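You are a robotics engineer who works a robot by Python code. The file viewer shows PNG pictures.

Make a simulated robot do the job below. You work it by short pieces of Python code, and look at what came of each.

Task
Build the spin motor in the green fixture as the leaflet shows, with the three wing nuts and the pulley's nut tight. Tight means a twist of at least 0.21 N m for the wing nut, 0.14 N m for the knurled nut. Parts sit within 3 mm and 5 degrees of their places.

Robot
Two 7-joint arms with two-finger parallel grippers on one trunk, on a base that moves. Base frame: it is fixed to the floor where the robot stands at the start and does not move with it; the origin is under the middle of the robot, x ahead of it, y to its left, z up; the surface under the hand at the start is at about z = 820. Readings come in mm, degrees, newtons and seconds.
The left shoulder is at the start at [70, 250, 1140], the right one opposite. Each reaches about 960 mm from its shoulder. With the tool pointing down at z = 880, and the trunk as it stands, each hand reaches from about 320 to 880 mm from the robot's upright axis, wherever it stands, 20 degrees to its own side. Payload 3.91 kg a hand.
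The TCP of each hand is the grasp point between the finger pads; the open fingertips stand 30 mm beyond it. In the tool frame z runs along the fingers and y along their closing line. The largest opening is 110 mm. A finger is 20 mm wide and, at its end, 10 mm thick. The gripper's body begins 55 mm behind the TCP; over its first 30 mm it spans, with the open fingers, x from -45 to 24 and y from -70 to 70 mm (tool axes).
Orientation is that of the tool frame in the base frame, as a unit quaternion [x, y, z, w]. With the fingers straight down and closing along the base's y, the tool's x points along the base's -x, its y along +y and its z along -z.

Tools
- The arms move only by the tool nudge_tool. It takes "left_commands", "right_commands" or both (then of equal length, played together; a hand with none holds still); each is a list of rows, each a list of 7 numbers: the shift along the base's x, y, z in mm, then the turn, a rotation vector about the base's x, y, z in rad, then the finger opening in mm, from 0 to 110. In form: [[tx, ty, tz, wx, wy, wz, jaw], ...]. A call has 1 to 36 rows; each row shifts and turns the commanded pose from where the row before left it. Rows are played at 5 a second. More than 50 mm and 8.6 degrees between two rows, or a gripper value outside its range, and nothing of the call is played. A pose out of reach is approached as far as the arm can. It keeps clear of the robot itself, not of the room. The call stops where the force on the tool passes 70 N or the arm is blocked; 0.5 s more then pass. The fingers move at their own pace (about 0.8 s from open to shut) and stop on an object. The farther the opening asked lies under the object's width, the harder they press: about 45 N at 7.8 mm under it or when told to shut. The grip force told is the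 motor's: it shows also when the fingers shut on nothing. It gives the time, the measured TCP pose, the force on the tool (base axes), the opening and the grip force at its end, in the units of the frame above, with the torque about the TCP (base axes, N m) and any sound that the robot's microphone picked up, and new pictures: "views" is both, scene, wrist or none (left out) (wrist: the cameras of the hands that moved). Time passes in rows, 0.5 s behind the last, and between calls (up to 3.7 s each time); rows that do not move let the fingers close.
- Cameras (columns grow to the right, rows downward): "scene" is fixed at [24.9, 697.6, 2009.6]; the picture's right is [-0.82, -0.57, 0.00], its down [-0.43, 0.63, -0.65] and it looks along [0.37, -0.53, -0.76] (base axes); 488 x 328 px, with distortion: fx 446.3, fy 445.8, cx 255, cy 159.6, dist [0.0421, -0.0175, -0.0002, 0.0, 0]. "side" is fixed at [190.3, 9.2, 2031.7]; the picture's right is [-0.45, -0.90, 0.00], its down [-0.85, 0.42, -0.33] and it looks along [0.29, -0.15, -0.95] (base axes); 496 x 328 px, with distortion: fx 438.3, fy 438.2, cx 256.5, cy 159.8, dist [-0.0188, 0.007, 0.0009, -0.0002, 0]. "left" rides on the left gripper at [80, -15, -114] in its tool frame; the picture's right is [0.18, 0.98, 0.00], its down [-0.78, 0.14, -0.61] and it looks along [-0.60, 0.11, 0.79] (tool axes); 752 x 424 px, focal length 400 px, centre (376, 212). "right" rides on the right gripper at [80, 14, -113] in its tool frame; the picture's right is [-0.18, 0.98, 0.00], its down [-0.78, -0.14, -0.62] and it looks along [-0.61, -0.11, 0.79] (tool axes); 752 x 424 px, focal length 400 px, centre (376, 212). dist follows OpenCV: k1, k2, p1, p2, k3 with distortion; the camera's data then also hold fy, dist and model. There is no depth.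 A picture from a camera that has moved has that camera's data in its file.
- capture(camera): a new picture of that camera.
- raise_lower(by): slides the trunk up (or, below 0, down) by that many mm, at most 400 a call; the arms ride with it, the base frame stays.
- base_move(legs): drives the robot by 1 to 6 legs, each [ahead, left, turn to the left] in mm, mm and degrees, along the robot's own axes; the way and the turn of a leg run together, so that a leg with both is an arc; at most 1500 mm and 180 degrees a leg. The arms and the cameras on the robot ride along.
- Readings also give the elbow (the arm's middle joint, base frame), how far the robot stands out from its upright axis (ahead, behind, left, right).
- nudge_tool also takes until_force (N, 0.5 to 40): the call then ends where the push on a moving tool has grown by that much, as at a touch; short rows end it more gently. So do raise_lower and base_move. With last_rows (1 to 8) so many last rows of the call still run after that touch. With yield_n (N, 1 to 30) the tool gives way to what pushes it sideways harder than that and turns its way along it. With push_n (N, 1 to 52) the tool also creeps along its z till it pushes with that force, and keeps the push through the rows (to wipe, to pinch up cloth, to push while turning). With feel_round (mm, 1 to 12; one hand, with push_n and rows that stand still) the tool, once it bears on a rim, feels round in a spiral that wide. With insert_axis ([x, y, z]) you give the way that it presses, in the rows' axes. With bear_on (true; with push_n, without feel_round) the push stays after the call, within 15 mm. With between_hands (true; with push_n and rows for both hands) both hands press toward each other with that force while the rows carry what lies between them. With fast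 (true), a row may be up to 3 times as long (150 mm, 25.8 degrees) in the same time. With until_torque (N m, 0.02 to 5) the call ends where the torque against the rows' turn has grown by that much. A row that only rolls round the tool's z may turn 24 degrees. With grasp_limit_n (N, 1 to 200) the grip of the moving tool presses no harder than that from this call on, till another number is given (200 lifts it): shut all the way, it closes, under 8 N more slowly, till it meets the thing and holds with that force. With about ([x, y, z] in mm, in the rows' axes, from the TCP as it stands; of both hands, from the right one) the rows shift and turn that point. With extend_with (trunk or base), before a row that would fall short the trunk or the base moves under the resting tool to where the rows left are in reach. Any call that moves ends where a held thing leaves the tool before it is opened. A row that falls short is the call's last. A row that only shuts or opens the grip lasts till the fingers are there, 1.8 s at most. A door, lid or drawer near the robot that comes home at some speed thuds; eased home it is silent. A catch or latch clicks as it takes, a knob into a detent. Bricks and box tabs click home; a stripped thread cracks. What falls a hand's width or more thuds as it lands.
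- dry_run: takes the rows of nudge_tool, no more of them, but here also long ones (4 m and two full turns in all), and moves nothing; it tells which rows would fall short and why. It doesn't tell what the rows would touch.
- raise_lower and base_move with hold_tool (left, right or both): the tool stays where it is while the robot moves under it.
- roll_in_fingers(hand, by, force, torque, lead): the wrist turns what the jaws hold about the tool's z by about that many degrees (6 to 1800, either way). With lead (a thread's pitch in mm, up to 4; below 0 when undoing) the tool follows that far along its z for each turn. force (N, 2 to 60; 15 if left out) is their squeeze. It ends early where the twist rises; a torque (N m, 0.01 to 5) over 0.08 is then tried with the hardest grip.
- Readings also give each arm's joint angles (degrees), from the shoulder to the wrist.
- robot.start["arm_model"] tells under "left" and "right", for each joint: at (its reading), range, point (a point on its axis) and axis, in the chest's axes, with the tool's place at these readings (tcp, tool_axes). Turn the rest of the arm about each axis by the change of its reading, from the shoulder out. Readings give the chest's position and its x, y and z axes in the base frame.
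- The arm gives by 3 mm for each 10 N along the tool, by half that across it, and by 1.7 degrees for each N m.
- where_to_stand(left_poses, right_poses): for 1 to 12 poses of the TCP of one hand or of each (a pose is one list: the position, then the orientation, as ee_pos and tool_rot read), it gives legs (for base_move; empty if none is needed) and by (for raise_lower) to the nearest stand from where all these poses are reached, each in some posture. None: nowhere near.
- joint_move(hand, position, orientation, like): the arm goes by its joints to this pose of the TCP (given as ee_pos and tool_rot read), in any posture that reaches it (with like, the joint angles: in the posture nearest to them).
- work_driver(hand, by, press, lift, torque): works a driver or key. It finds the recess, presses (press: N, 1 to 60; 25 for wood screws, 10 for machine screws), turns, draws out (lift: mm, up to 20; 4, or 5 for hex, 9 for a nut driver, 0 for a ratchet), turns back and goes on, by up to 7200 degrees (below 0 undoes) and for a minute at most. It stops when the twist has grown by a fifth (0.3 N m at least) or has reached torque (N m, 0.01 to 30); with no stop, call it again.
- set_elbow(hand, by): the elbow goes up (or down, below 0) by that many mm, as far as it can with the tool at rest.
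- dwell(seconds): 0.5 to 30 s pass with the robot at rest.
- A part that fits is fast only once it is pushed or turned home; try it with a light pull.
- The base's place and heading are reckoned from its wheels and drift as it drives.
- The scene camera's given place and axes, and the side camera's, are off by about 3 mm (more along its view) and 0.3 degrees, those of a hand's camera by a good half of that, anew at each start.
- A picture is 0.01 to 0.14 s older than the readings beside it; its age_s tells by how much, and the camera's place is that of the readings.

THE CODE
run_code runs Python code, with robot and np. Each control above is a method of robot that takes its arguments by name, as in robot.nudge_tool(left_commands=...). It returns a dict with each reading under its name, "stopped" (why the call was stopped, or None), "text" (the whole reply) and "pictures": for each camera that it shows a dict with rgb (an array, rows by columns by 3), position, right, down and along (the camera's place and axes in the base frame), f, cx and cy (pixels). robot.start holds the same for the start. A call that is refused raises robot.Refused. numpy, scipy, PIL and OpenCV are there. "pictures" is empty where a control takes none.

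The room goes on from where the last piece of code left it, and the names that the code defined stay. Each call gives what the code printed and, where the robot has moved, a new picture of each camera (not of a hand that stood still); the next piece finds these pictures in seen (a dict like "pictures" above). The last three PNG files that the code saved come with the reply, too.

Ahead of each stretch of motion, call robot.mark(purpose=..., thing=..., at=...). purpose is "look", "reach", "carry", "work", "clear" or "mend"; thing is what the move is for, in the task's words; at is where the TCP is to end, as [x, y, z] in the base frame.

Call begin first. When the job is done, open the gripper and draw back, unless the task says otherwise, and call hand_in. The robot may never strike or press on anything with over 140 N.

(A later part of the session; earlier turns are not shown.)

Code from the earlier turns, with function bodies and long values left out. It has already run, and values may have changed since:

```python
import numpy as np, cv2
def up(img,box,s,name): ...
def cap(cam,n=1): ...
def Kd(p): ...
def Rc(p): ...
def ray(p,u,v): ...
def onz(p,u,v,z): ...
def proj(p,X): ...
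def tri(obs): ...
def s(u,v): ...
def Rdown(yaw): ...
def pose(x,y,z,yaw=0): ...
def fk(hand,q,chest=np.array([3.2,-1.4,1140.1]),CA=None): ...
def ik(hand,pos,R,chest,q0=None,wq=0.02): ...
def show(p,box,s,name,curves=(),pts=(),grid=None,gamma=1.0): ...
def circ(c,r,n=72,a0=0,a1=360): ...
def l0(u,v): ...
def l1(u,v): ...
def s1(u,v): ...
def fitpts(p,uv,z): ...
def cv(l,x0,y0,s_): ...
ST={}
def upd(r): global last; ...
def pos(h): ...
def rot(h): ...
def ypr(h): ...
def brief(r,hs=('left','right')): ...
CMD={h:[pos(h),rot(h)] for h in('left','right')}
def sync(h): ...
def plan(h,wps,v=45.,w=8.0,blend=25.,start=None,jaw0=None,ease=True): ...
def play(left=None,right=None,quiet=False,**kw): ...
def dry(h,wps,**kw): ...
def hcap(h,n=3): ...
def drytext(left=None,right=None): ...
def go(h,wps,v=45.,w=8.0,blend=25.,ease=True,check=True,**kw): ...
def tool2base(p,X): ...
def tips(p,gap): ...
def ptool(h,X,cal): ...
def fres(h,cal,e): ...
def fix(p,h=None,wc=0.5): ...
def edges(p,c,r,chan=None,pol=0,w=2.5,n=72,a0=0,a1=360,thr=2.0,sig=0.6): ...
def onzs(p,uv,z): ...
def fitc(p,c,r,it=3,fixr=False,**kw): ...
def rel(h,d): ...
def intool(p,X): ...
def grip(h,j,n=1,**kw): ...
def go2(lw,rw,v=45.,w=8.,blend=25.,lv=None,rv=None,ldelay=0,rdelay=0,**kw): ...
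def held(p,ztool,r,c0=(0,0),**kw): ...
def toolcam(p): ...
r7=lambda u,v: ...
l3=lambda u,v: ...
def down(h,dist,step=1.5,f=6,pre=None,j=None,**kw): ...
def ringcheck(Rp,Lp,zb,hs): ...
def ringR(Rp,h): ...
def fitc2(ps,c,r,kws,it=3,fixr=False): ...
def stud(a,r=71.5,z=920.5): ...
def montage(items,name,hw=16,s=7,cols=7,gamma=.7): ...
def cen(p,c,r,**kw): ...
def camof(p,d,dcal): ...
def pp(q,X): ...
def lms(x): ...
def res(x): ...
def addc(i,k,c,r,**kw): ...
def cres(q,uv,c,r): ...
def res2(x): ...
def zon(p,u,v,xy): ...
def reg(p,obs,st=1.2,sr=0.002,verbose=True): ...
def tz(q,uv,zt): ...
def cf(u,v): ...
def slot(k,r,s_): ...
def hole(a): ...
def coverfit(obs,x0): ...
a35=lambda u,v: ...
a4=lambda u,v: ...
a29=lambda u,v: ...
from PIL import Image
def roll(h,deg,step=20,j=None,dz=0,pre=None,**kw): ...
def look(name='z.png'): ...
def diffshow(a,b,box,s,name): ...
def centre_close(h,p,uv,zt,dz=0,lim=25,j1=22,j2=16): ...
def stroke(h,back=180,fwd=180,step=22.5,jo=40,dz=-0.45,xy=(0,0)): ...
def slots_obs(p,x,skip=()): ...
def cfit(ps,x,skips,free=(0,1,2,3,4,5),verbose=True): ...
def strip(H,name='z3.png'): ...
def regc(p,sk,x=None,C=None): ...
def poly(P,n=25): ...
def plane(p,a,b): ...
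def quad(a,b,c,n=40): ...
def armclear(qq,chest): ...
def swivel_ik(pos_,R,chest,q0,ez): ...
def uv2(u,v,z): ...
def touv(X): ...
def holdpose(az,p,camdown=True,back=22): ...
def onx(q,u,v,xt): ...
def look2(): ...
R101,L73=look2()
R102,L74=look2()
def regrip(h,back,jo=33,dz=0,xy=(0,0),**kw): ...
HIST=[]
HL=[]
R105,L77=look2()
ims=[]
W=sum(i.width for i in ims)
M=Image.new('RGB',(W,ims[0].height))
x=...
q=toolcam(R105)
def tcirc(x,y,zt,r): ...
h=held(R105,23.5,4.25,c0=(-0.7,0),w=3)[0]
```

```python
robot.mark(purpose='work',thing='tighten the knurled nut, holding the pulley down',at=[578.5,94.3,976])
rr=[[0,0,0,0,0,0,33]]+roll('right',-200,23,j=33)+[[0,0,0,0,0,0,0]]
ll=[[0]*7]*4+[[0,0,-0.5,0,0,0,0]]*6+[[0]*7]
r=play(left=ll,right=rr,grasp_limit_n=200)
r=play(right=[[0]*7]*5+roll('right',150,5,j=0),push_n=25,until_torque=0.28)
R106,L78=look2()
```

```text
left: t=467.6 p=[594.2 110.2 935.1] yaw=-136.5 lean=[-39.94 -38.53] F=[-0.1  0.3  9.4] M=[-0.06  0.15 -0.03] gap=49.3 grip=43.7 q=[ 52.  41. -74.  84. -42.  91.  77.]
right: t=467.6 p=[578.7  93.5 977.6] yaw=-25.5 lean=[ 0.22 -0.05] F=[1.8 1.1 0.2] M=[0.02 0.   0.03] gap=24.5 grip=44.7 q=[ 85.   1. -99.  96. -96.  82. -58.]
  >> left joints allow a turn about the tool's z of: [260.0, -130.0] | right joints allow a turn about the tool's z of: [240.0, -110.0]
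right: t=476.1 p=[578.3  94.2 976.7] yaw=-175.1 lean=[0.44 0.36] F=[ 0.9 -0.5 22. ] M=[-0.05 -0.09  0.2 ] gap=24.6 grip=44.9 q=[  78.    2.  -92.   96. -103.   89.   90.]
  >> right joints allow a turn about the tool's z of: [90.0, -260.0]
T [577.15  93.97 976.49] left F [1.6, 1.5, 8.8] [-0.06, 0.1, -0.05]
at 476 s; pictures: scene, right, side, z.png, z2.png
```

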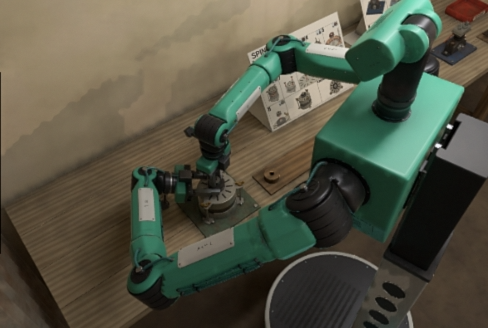

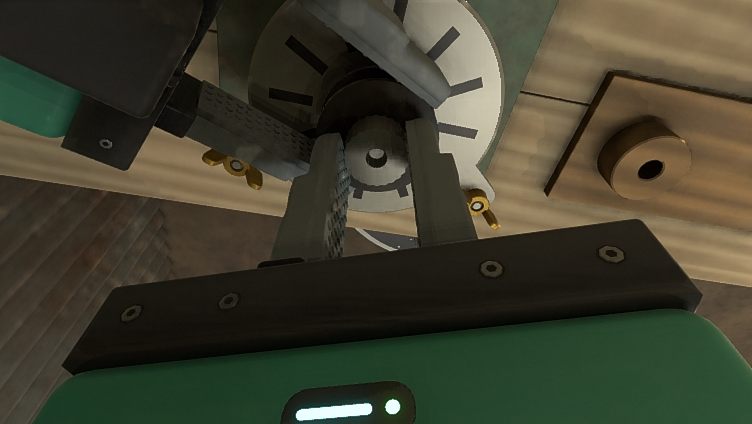

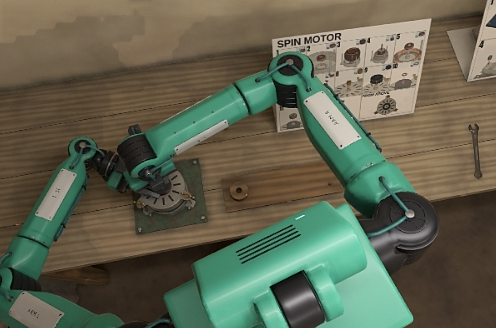

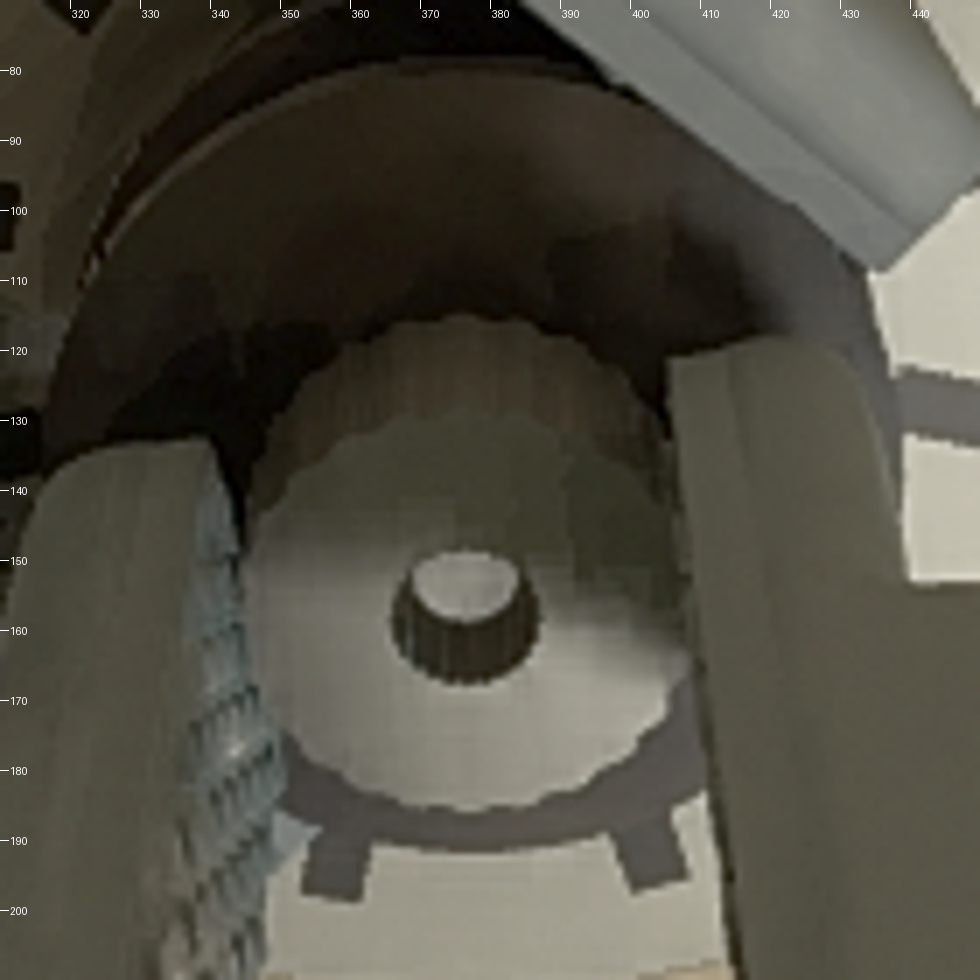

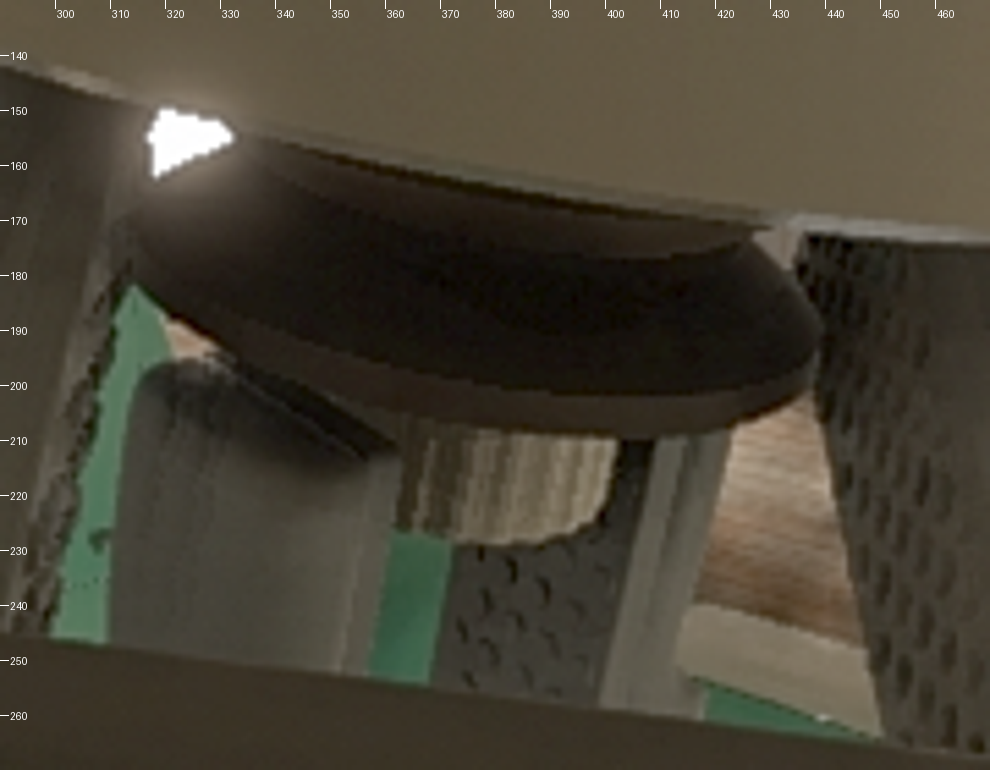

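```python
def sample(n=6):
    A=[]
    for i in range(n):
        r=upd(robot.dwell(seconds=0.5)); A.append(np.r_[r['right_ft_force'],r['right_moment'],r['left_ft_force'],r['left_moment']])
    A=np.array(A); m=A.mean(0); print('right F',m[:3].round(1),'M',m[3:6].round(3),'left F',m[6:9].round(1),'M',m[9:].round(3),'sd',A.std(0)[[5,11]].round(3)); return m
m=sample(6)
def side_heights(l):
    fl=fix(l); g=l['rgb'].astype(float).mean(2)
    return fl
fl=fix(L78)
AXc=np.array([578.7,95.5])
def zfit(fl,uvs,r):
    out=[]
    for u,v in uvs:
        o,w=ray(fl,u,v); a=w[:2]@w[:2]; d=o[:2]-AXc; b=2*d@w[:2]; c_=d@d-r*r; t=(-b-np.sqrt(b*b-4*a*c_))/(2*a); out.append((o+t*w)[2])
    return np.round(out,2)
print('pulley top',zfit(fl,[(380,208.6),(400,209.4)],26),'nut top',zfit(fl,[(378,229.2),(385,229)],12.7))
fl=fix(L73); print('start: pulley top',zfit(fl,[(400,209.4)],26),'nut top',zfit(fl,[(378,239.8)],12.7),'nut bottom',zfit(fl,[(378,212.6)],12.7))
show(fix(L78),(350,195,420,240),14,'z2.png',grid=5,gamma=0.6)
```

```text
right F [ 0.8 -0.2 23.1] M [-0.04 -0.07  0.05] left F [0.8 0.7 8.6] M [-0.09  0.11 -0.  ] sd [0.04 0.02]
pulley top [940.27 940.  ] nut top [954.77 954.79]
start: pulley top [938.46] nut top [957.8] nut bottom [946.09]
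at 479 s; pictures: scene, side, z2.png
```

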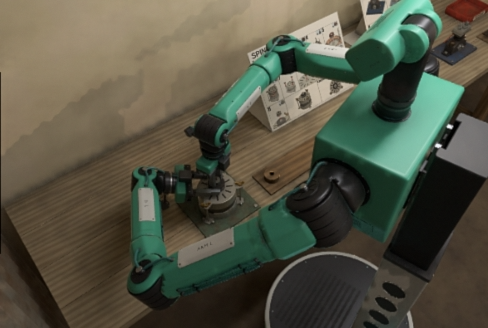

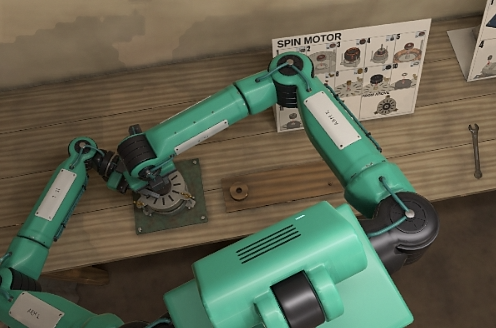

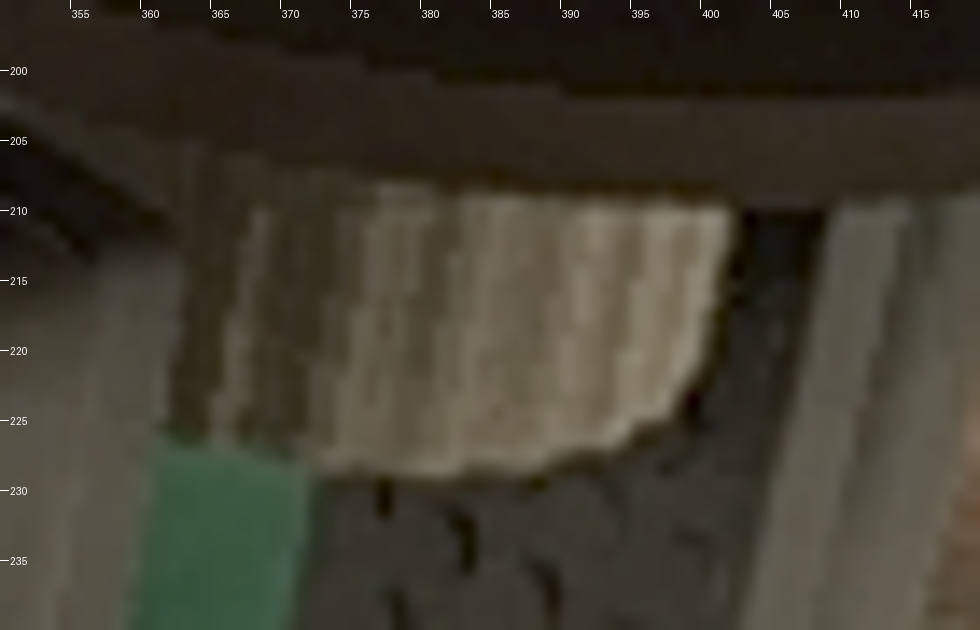

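```python
def nutrow(l,c0=374,c1=390,r0=215,r1=236):
    a=l['rgb'].astype(float); g=a.mean(2)
    def edge(cols,r0,r1,sg):
        pr=g[r0:r1,cols[0]:cols[1]].mean(1); d=np.diff(pr)*sg; k=int(np.argmax(d)); w=np.clip(d[max(k-2,0):k+3],0,None); idx=np.arange(max(k-2,0),max(k-2,0)+len(w)); return r0+1+(w*idx).sum()/w.sum()
    return edge((c0,c1),r0,r1,-1),edge((385,400),203,214,1)
print(nutrow(L78))
r=play(right=roll('right',65,5,j=0),push_n=25,until_torque=0.28)
R107,L79=look2(); print(nutrow(L79))
```

```text
(np.float64(228.62935970848517), np.float64(209.52575488454707))
right: t=484.2 p=[580.1  93.8 970. ] yaw=120.2 lean=[0.27 0.24] F=[ 1.2 -0.4 26.8] M=[-0.03 -0.06  0.19] gap=24.1 grip=44.8 q=[  73.    2.  -87.   96. -107.   94.  153.]
  >> right joints allow a turn about the tool's z of: [30.0, -320.0]
T [578.45  93.1  970.12] left F [1.0, 0.8, 8.5] [-0.09, 0.09, -0.04]
(np.float64(233.61290322580646), np.float64(212.09677419354838))
at 484 s; pictures: scene, right, side, z.png, z2.png
```

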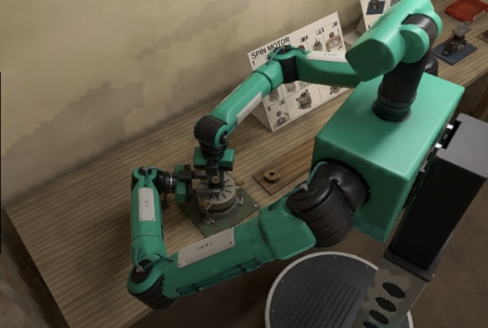

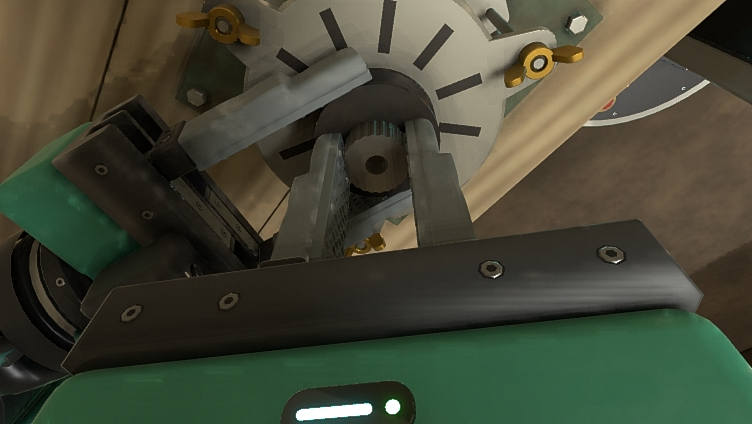

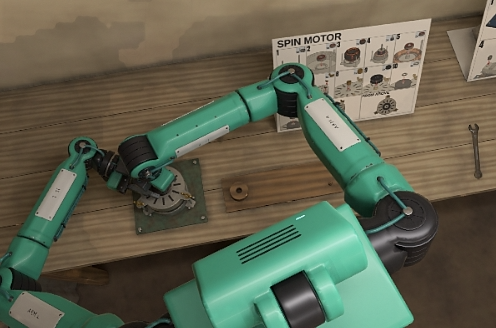

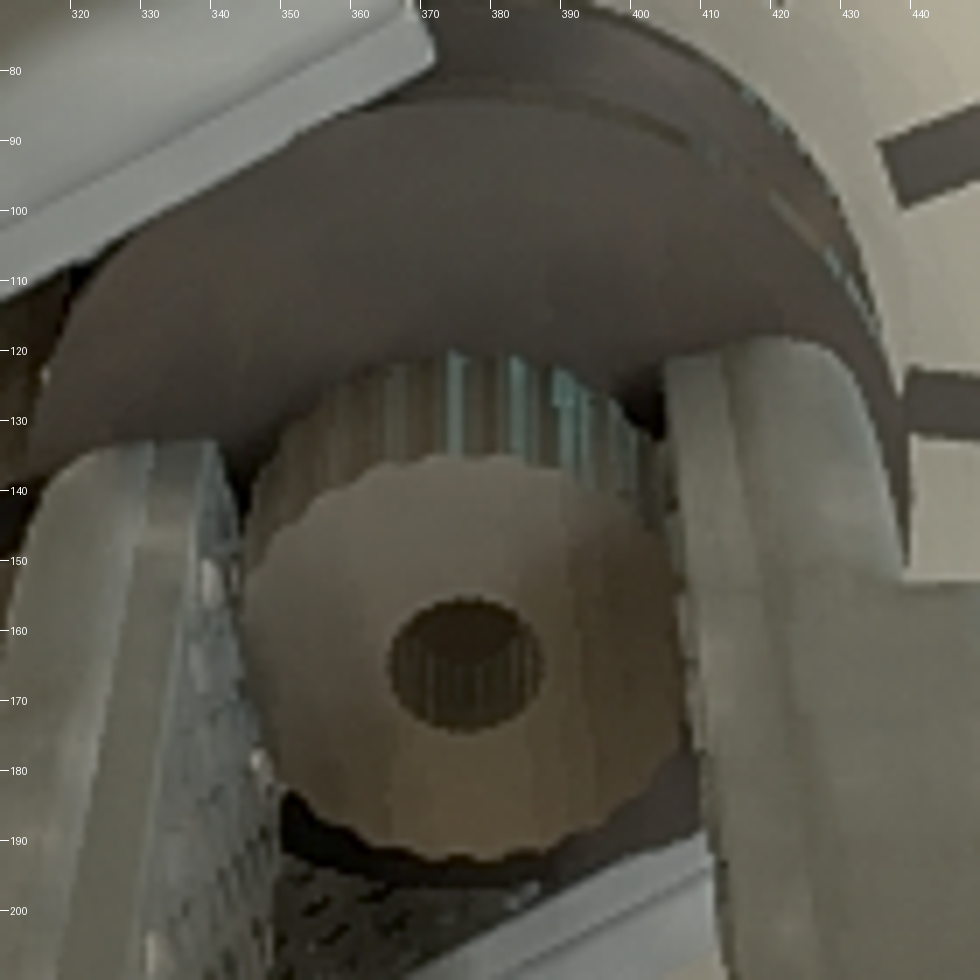

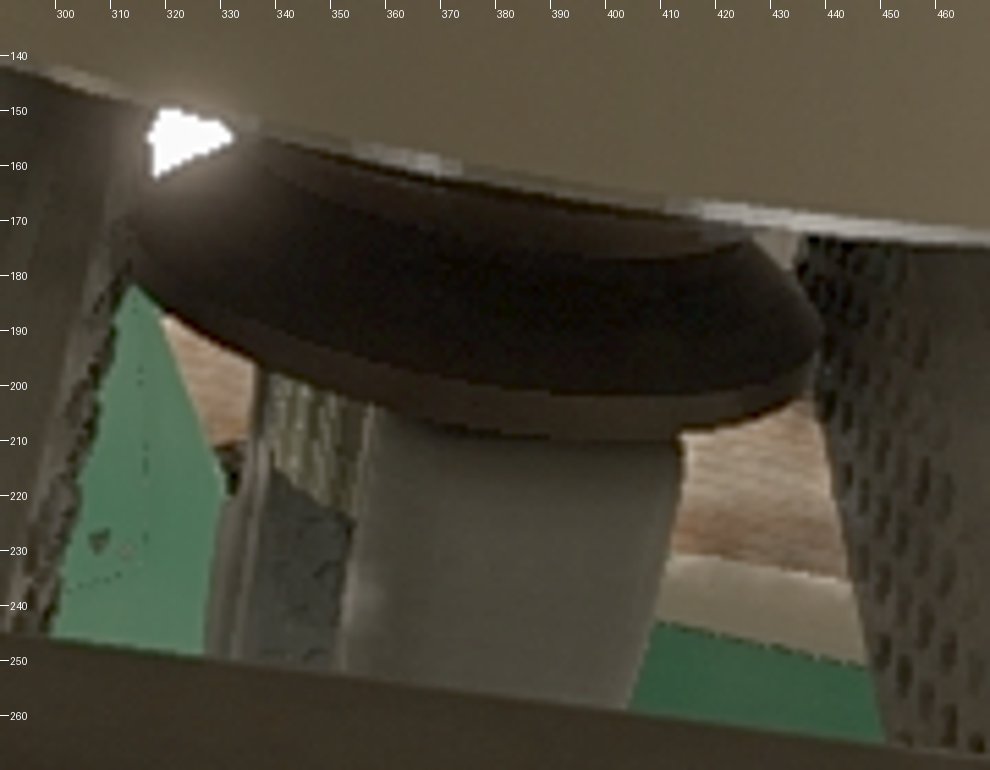

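```python
rr=[[0,0,4,0,0,0,0],[0,0,4,0,0,0,0],[0,0,0,0,0,0,33],[-0.3,0.2,3.3,0,0,0,33],[-0.3,0.2,3.2,0,0,0,33]]+roll('right',-140,23.5,j=33)+[[0,0,0,0,0,0,0]]
ll=[[0]*7]*4+[[0,0,-0.7,0,0,0,0]]*7+[[0]*7]
r=play(left=ll,right=rr)
R108,L80=look2(); print(nutrow(L80))
```

```text
left: t=487.3 p=[594.5 110.2 934.8] yaw=-137.2 lean=[-40.04 -38.6 ] F=[-0.9  1.9 21.6] M=[-0.19  0.26 -0.06] gap=49.3 grip=43.7 q=[ 52.  41. -74.  84. -41.  91.  76.]
right: t=487.3 p=[576.8  93.6 974.9] yaw=-100.3 lean=[ 0.06 -0.25] F=[ 1.9 -0.9  2. ] M=[-0.04 -0.07 -0.02] gap=24.8 grip=44.8 q=[ 82.   1. -96.  96. -99.  85.  16.]
  >> left joints allow a turn about the tool's z of: [260.0, -130.0] | right joints allow a turn about the tool's z of: [170.0, -180.0]
T [577.16  92.96 974.23] left F [-0.9, 1.9, 21.6] [-0.19, 0.26, -0.06]
(np.float64(230.1549295774648), np.float64(212.15503875968992))
at 487 s; pictures: scene, right, side, z.png, z2.png
```

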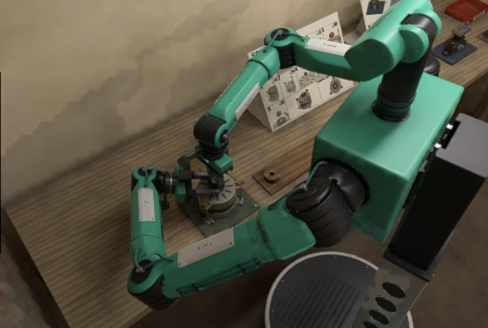

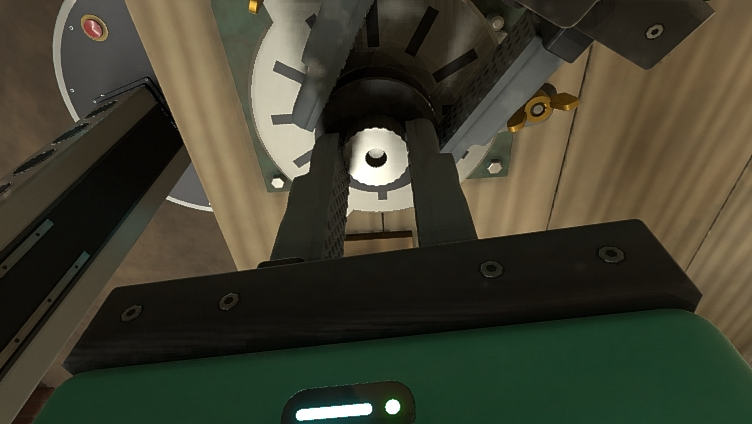

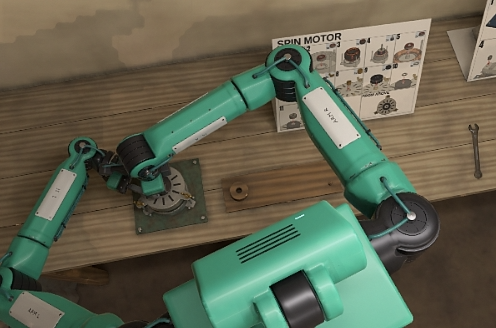

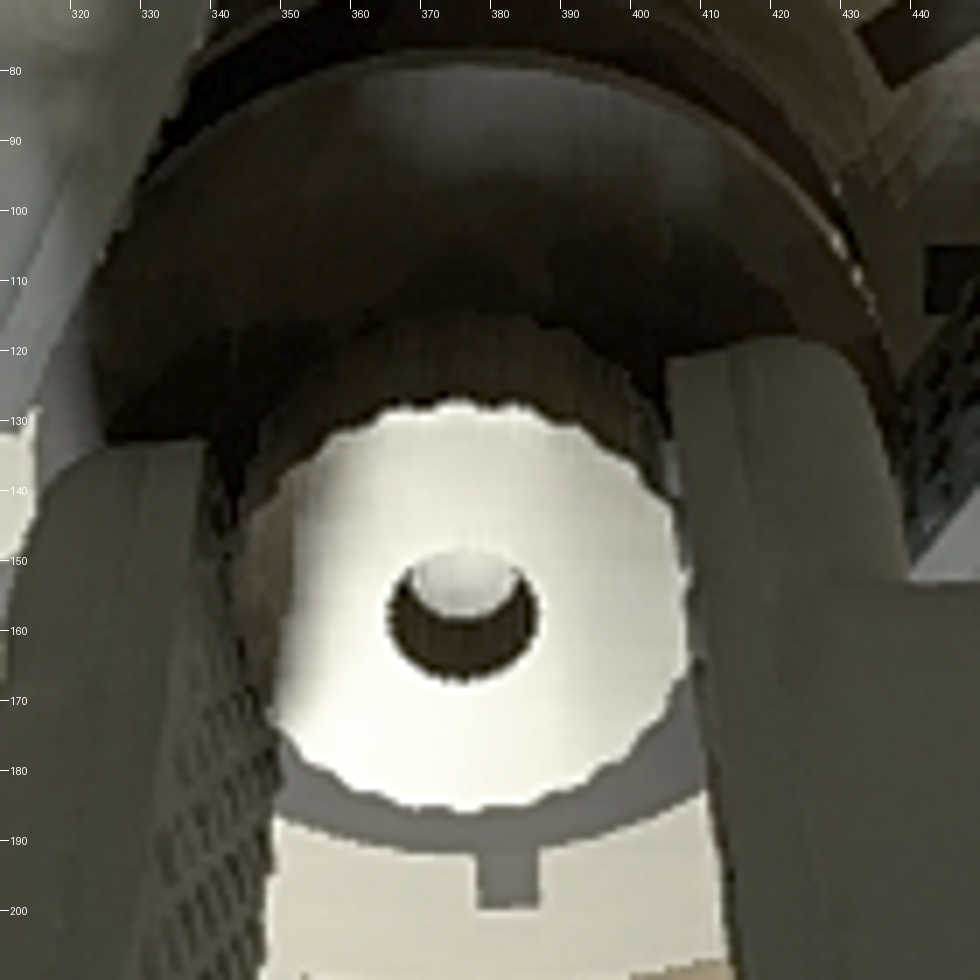

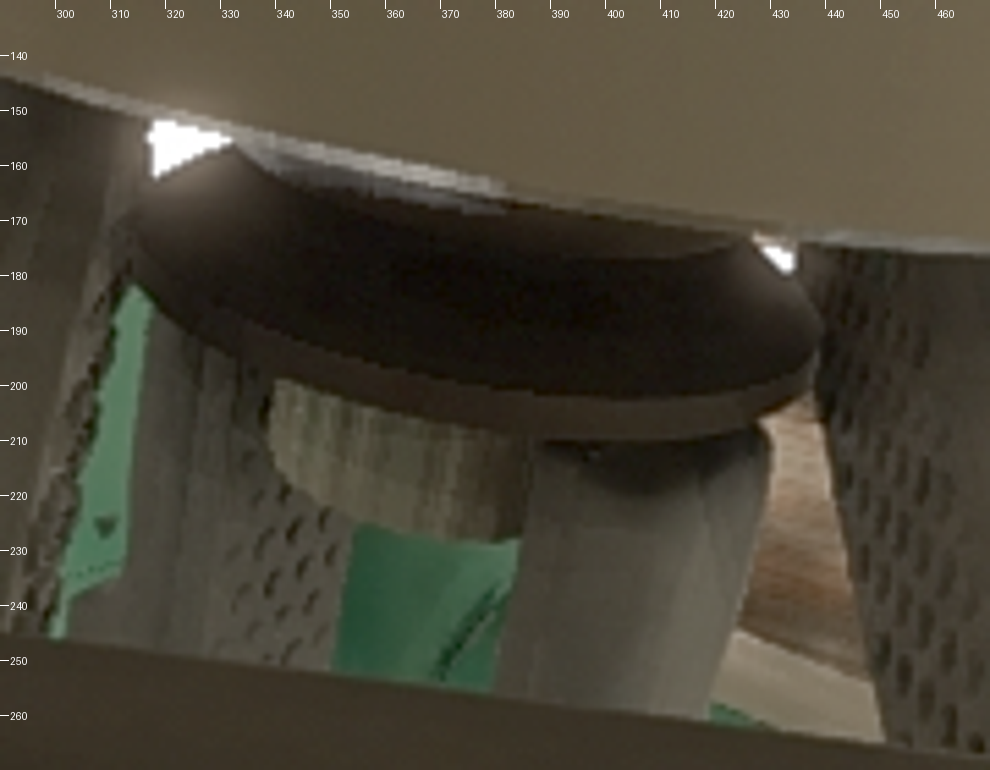

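```python
r=play(right=[[0]*7]*3+roll('right',125,5,j=0),push_n=14,until_torque=0.27)
print('left',r['left_ft_force'],r['left_moment'])
R109,L81=look2()
```

```text
right: t=488.8 p=[579.7  94.  975.2] yaw=-102.6 lean=[-0.14  0.18] F=[-0.5 -0.6  0.9] M=[-0.03  0.02  0.02] gap=24.9 grip=44.6 q=[ 81.   2. -95.  96. -99.  85.  18.]
  >> right joints allow a turn about the tool's z of: [160.0, -190.0] | stopped in row 5 (right hand): the torque grew by the amount asked; the commanded pose is now the measured one
  STOPPED: stopped in row 5 (right hand): the torque grew by the amount asked; the commanded pose is now the measured one
left [1.2, -0.4, 2.1] [0.01, 0.01, -0.01]
T [578.9   92.94 974.91] left F [1.2, -0.4, 2.1] [0.01, 0.01, -0.01]
at 489 s; pictures: scene, side, z.png, z2.png
```

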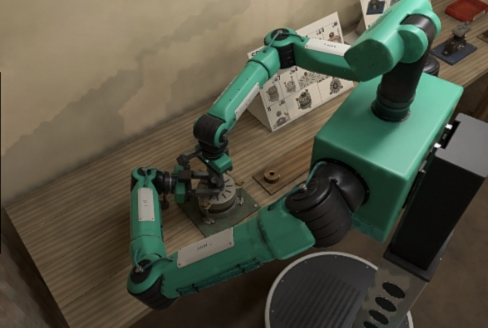

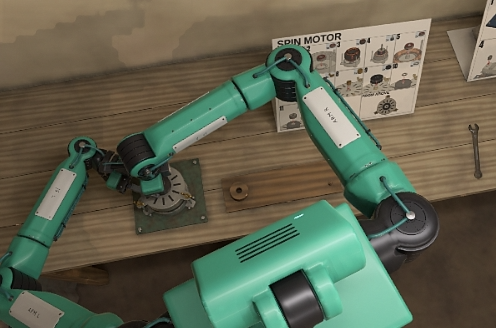

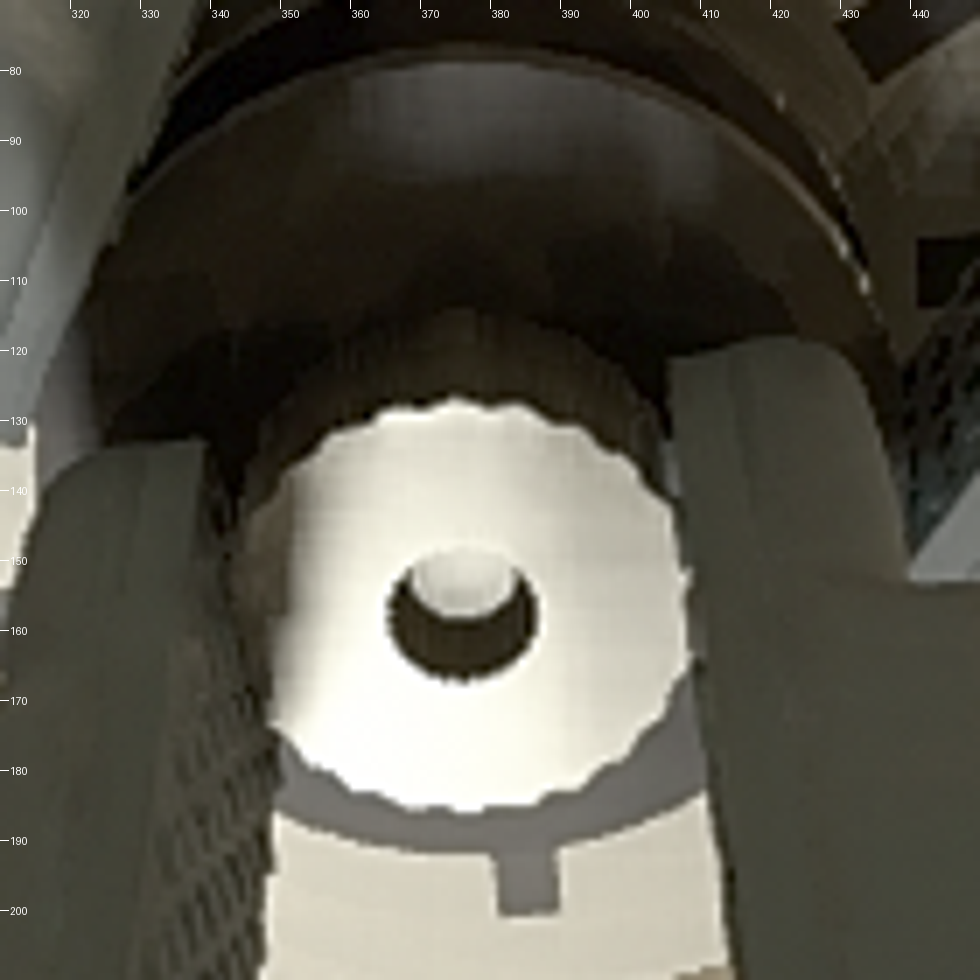

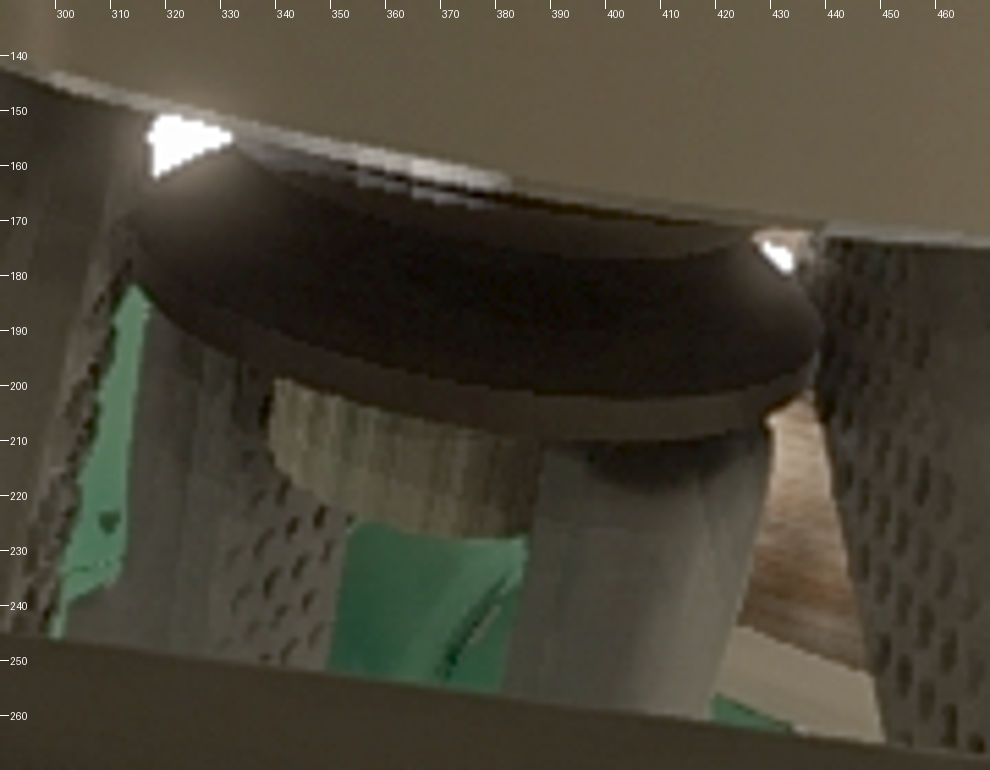

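```python
r=play(left=[[0,0,-1.3,0,0,0,0]]*6+[[0]*7])
r=play(right=[[0]*7]*3+roll('right',32,4,j=0),push_n=14,until_torque=0.42)
print('left',r['left_ft_force'],r['left_moment'])
R110,L82=look2()
```

```text
left: t=490.3 p=[595.3 110.7 935.5] yaw=-138.6 lean=[-40.49 -38.43] F=[-3.5  2.2 26.6] M=[-0.17  0.37 -0.11] gap=49.3 grip=43.7 q=[ 52.  41. -74.  83. -41.  92.  76.]
  >> left joints allow a turn about the tool's z of: [260.0, -130.0]
right: t=493.8 p=[579.2  94.2 974.8] yaw=-134.4 lean=[0.27 0.24] F=[ 2.7 -1.3 14.2] M=[-0.04 -0.05  0.32] gap=24.9 grip=45.3 q=[  80.    2.  -94.   96. -101.   87.   49.]
  >> right joints allow a turn about the tool's z of: [130.0, -220.0]
left [-1.5, 3.3, 24.2] [-0.26, 0.33, -0.19]
T [578.38  93.87 974.35] left F [-1.5, 3.3, 24.2] [-0.26, 0.33, -0.19]
at 494 s; pictures: scene, right, side, z.png, z2.png
```

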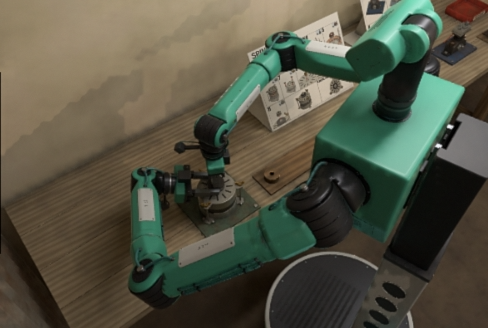

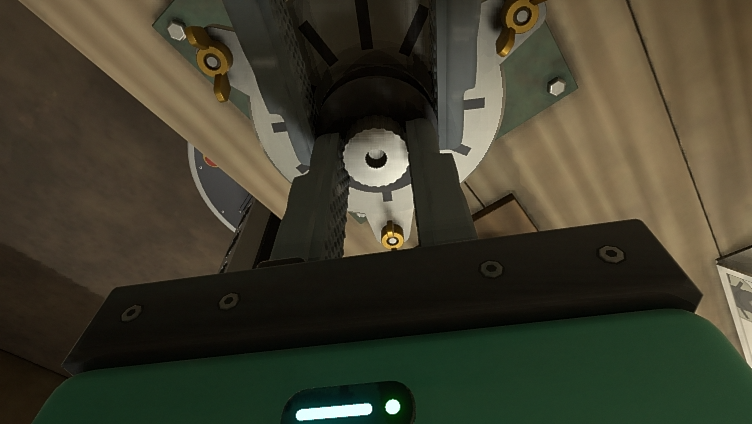

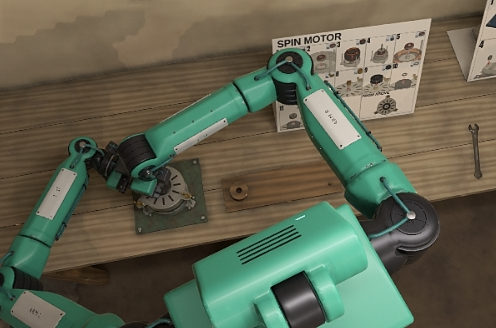

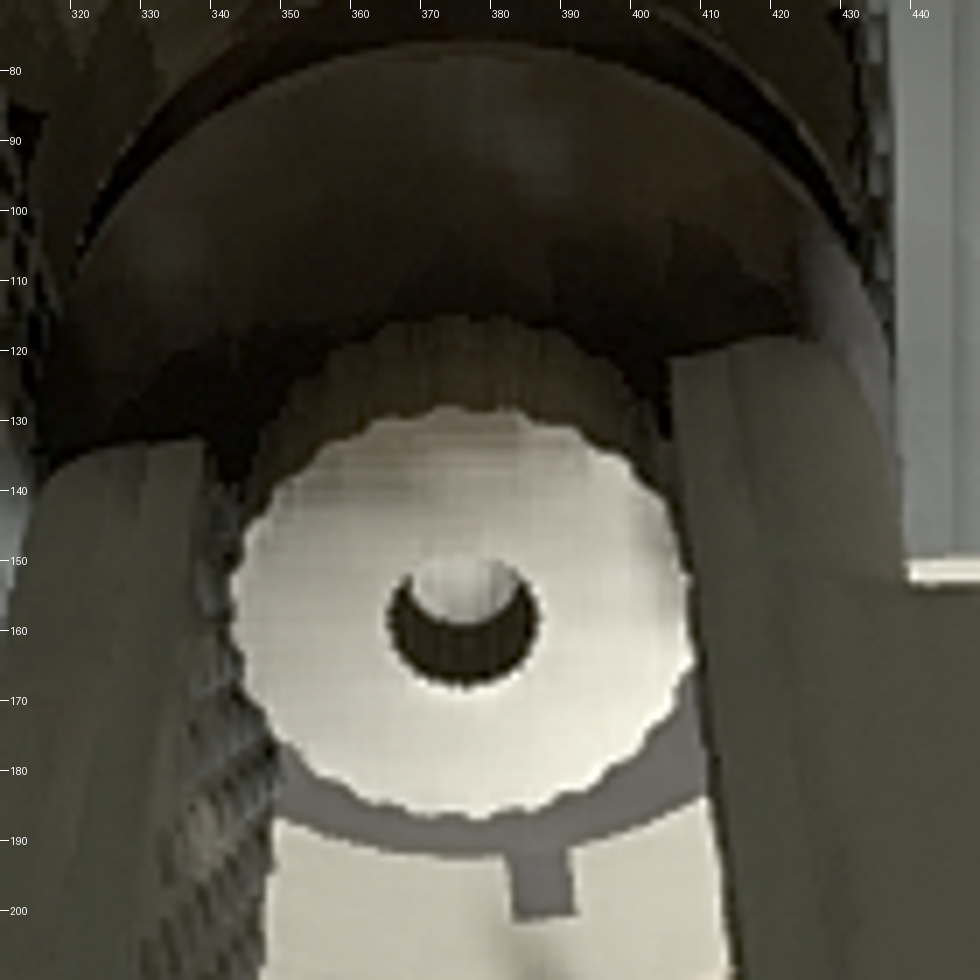

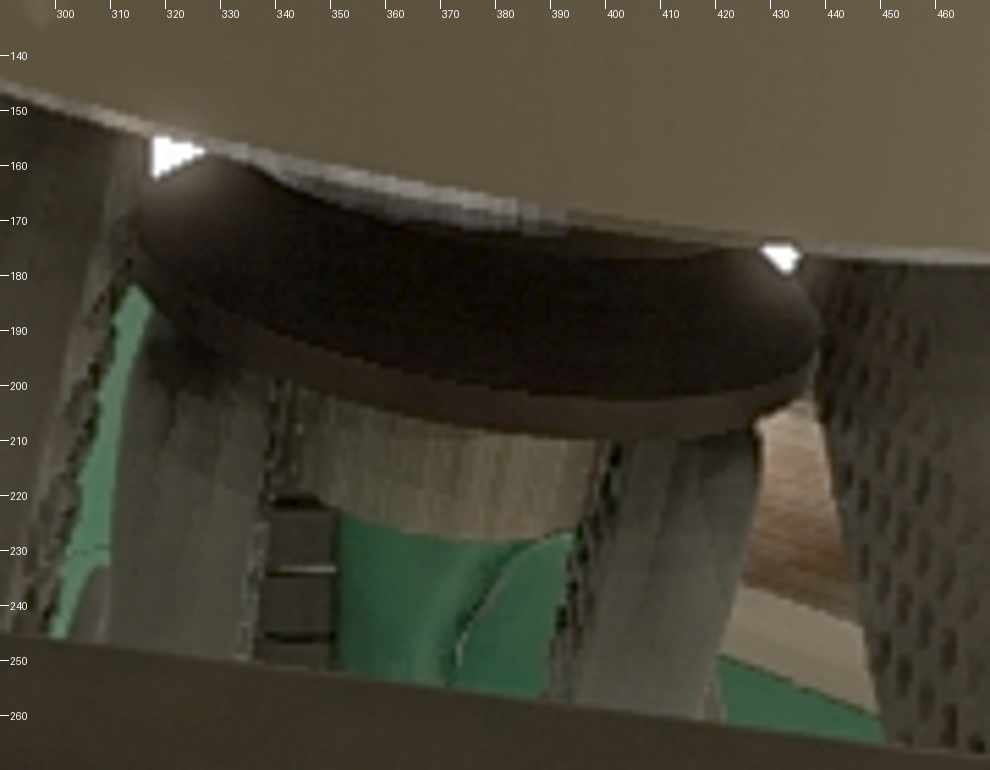

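```python
print([l for l in r['text'].split('\n') if not l.startswith(('left_','right_'))])
robot.mark(purpose='clear',thing='knurled nut and pulley',at=[545,-40,1060])
ll=[[0,0,2.4,0,0,0,0]]*3+[[0,0,0,0,0,0,64]]
rr=[[0,0,1.4,0,0,0,0]]*3+[[0,0,0,0,0,0,38]]
r=play(left=ll,right=rr)
sync('left'); sync('right')
pl_=CMD['left'][0].copy(); pr0=CMD['right'][0].copy(); zL=CMD['left'][1].apply([0,0,1])
lw=[(pl_-zL*40+[0,0,6],None,66),(pl_-zL*105+[0,0,36],None,70)]
rw=[(pr0+[0,0,40],None,44),(pr0+[-12,-55,75],None,55),([545,-50,1065],None,60)]
r=go2(lw,rw,lv=14,rv=24,blend=12)
L83=hcap('left'); R111=hcap('right'); fl=fix(L83); print(fl['position'])
show(fl,(230,0,530,130),3.8,'z2.png',grid=20,gamma=0.6)
```

```text
['time_s: 493.8', "right joints allow a turn about the tool's z of: [130.0, -220.0]", 'trunk travel left (down, up): [-694.0, 246.0]', 'robot x, y, heading: [122.3, -33.8, 0.4]', 'stands out: [659.0, 290.0, 578.0, 313.0]', 'chest position: [126.3, -34.7, 1258.9]', 'chest axes: [[1.0, -0.0008, -0.0001], [0.0008, 1.0, -0.0002], [0.0001, 0.0002, 1.0]]']
left: t=495.1 p=[595.  110.2 935.4] yaw=-138.0 lean=[-40.28 -38.37] F=[-0.6  0.  -0.3] M=[ 0.03 -0.01  0.01] gap=64.1 grip=0.0 q=[ 52.  41. -74.  84. -42.  91.  76.]
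right: t=495.1 p=[578.7  94.6 972.6] yaw=-134.6 lean=[0.06 0.15] F=[ 0.3  0.1 -0.2] M=[-0.01  0.   -0.02] gap=37.6 grip=0.3 q=[  80.    2.  -94.   96. -101.   87.   50.]
  >> left joints allow a turn about the tool's z of: [260.0, -130.0] | right joints allow a turn about the tool's z of: [130.0, -220.0]
left: t=497.9 p=[669.2 179.3 995.8] yaw=-137.7 lean=[-40.21 -38.5 ] F=[ 0.2 -0.1 -0.6] M=[ 0.02 -0.04  0.02] gap=69.2 grip=0.1 q=[ 60.  41. -72.  71. -38. 105.  76.]
right: t=497.9 p=[ 545.1  -50.8 1065.3] yaw=-134.6 lean=[-0.09  0.21] F=[-0.4  0.3  0.1] M=[-0.03  0.05 -0.02] gap=59.8 grip=0.0 q=[ 86.  23. -86. 120. -92.  93.  52.]
  >> left joints allow a turn about the tool's z of: [260.0, -130.0] | right joints allow a turn about the tool's z of: [120.0, -220.0]
[752.36 281.86 945.77]
at 498 s; pictures: scene, right, left, side, z2.png
```

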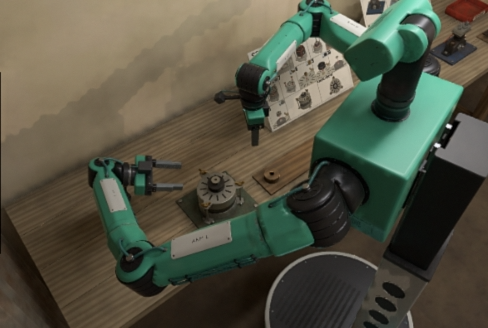

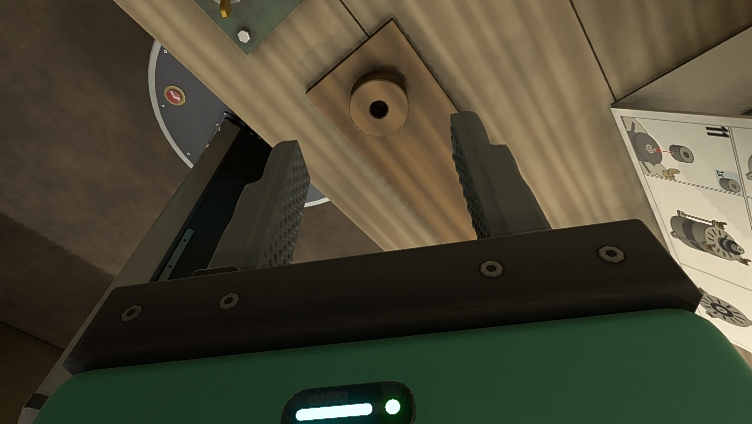

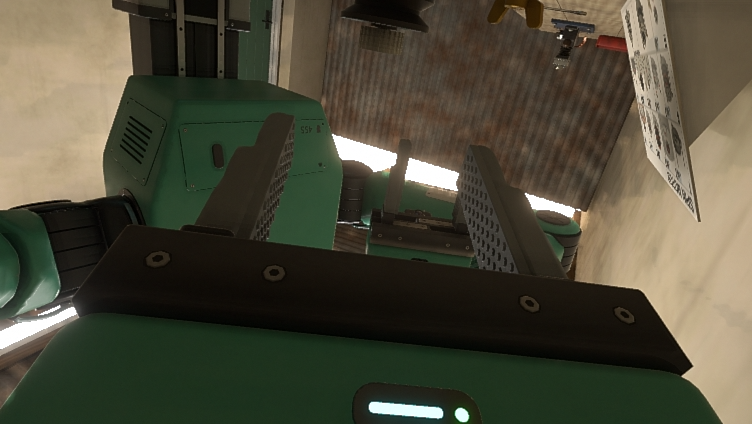

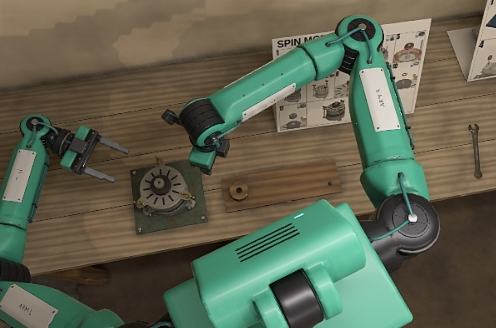

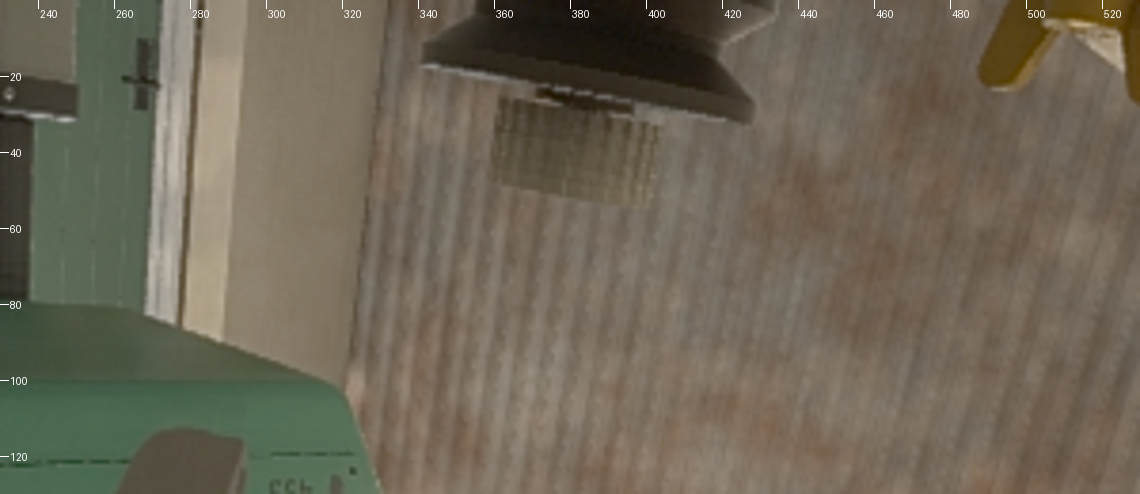

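```python
L84=hcap('left',8); fl=fix(L84)
ax=[578.9,95.0]
show(fl,(335,0,440,62),10,'z.png',grid=10,gamma=0.6)
ps3=cap('side',6); s0=robot.start['pictures']['side']
A=show(s0,(100,0,496,260),2.5,None); B=show(ps3,(100,0,496,260),2.5,None)
M=Image.new('RGB',(A.width,A.height*2)); M.paste(A,(0,0)); M.paste(B,(0,A.height)); M.save('z2.png')
A=show(ps3,(120,145,220,240),7,None); B=show(R111,(650,200,752,330),5,None)
M=Image.new('RGB',(A.width+B.width,max(A.height,B.height))); M.paste(A,(0,0)); M.paste(B,(A.width,0)); M.save('z3.png')
```

```text
at 498 s; pictures: z.png, z2.png, z3.png
```

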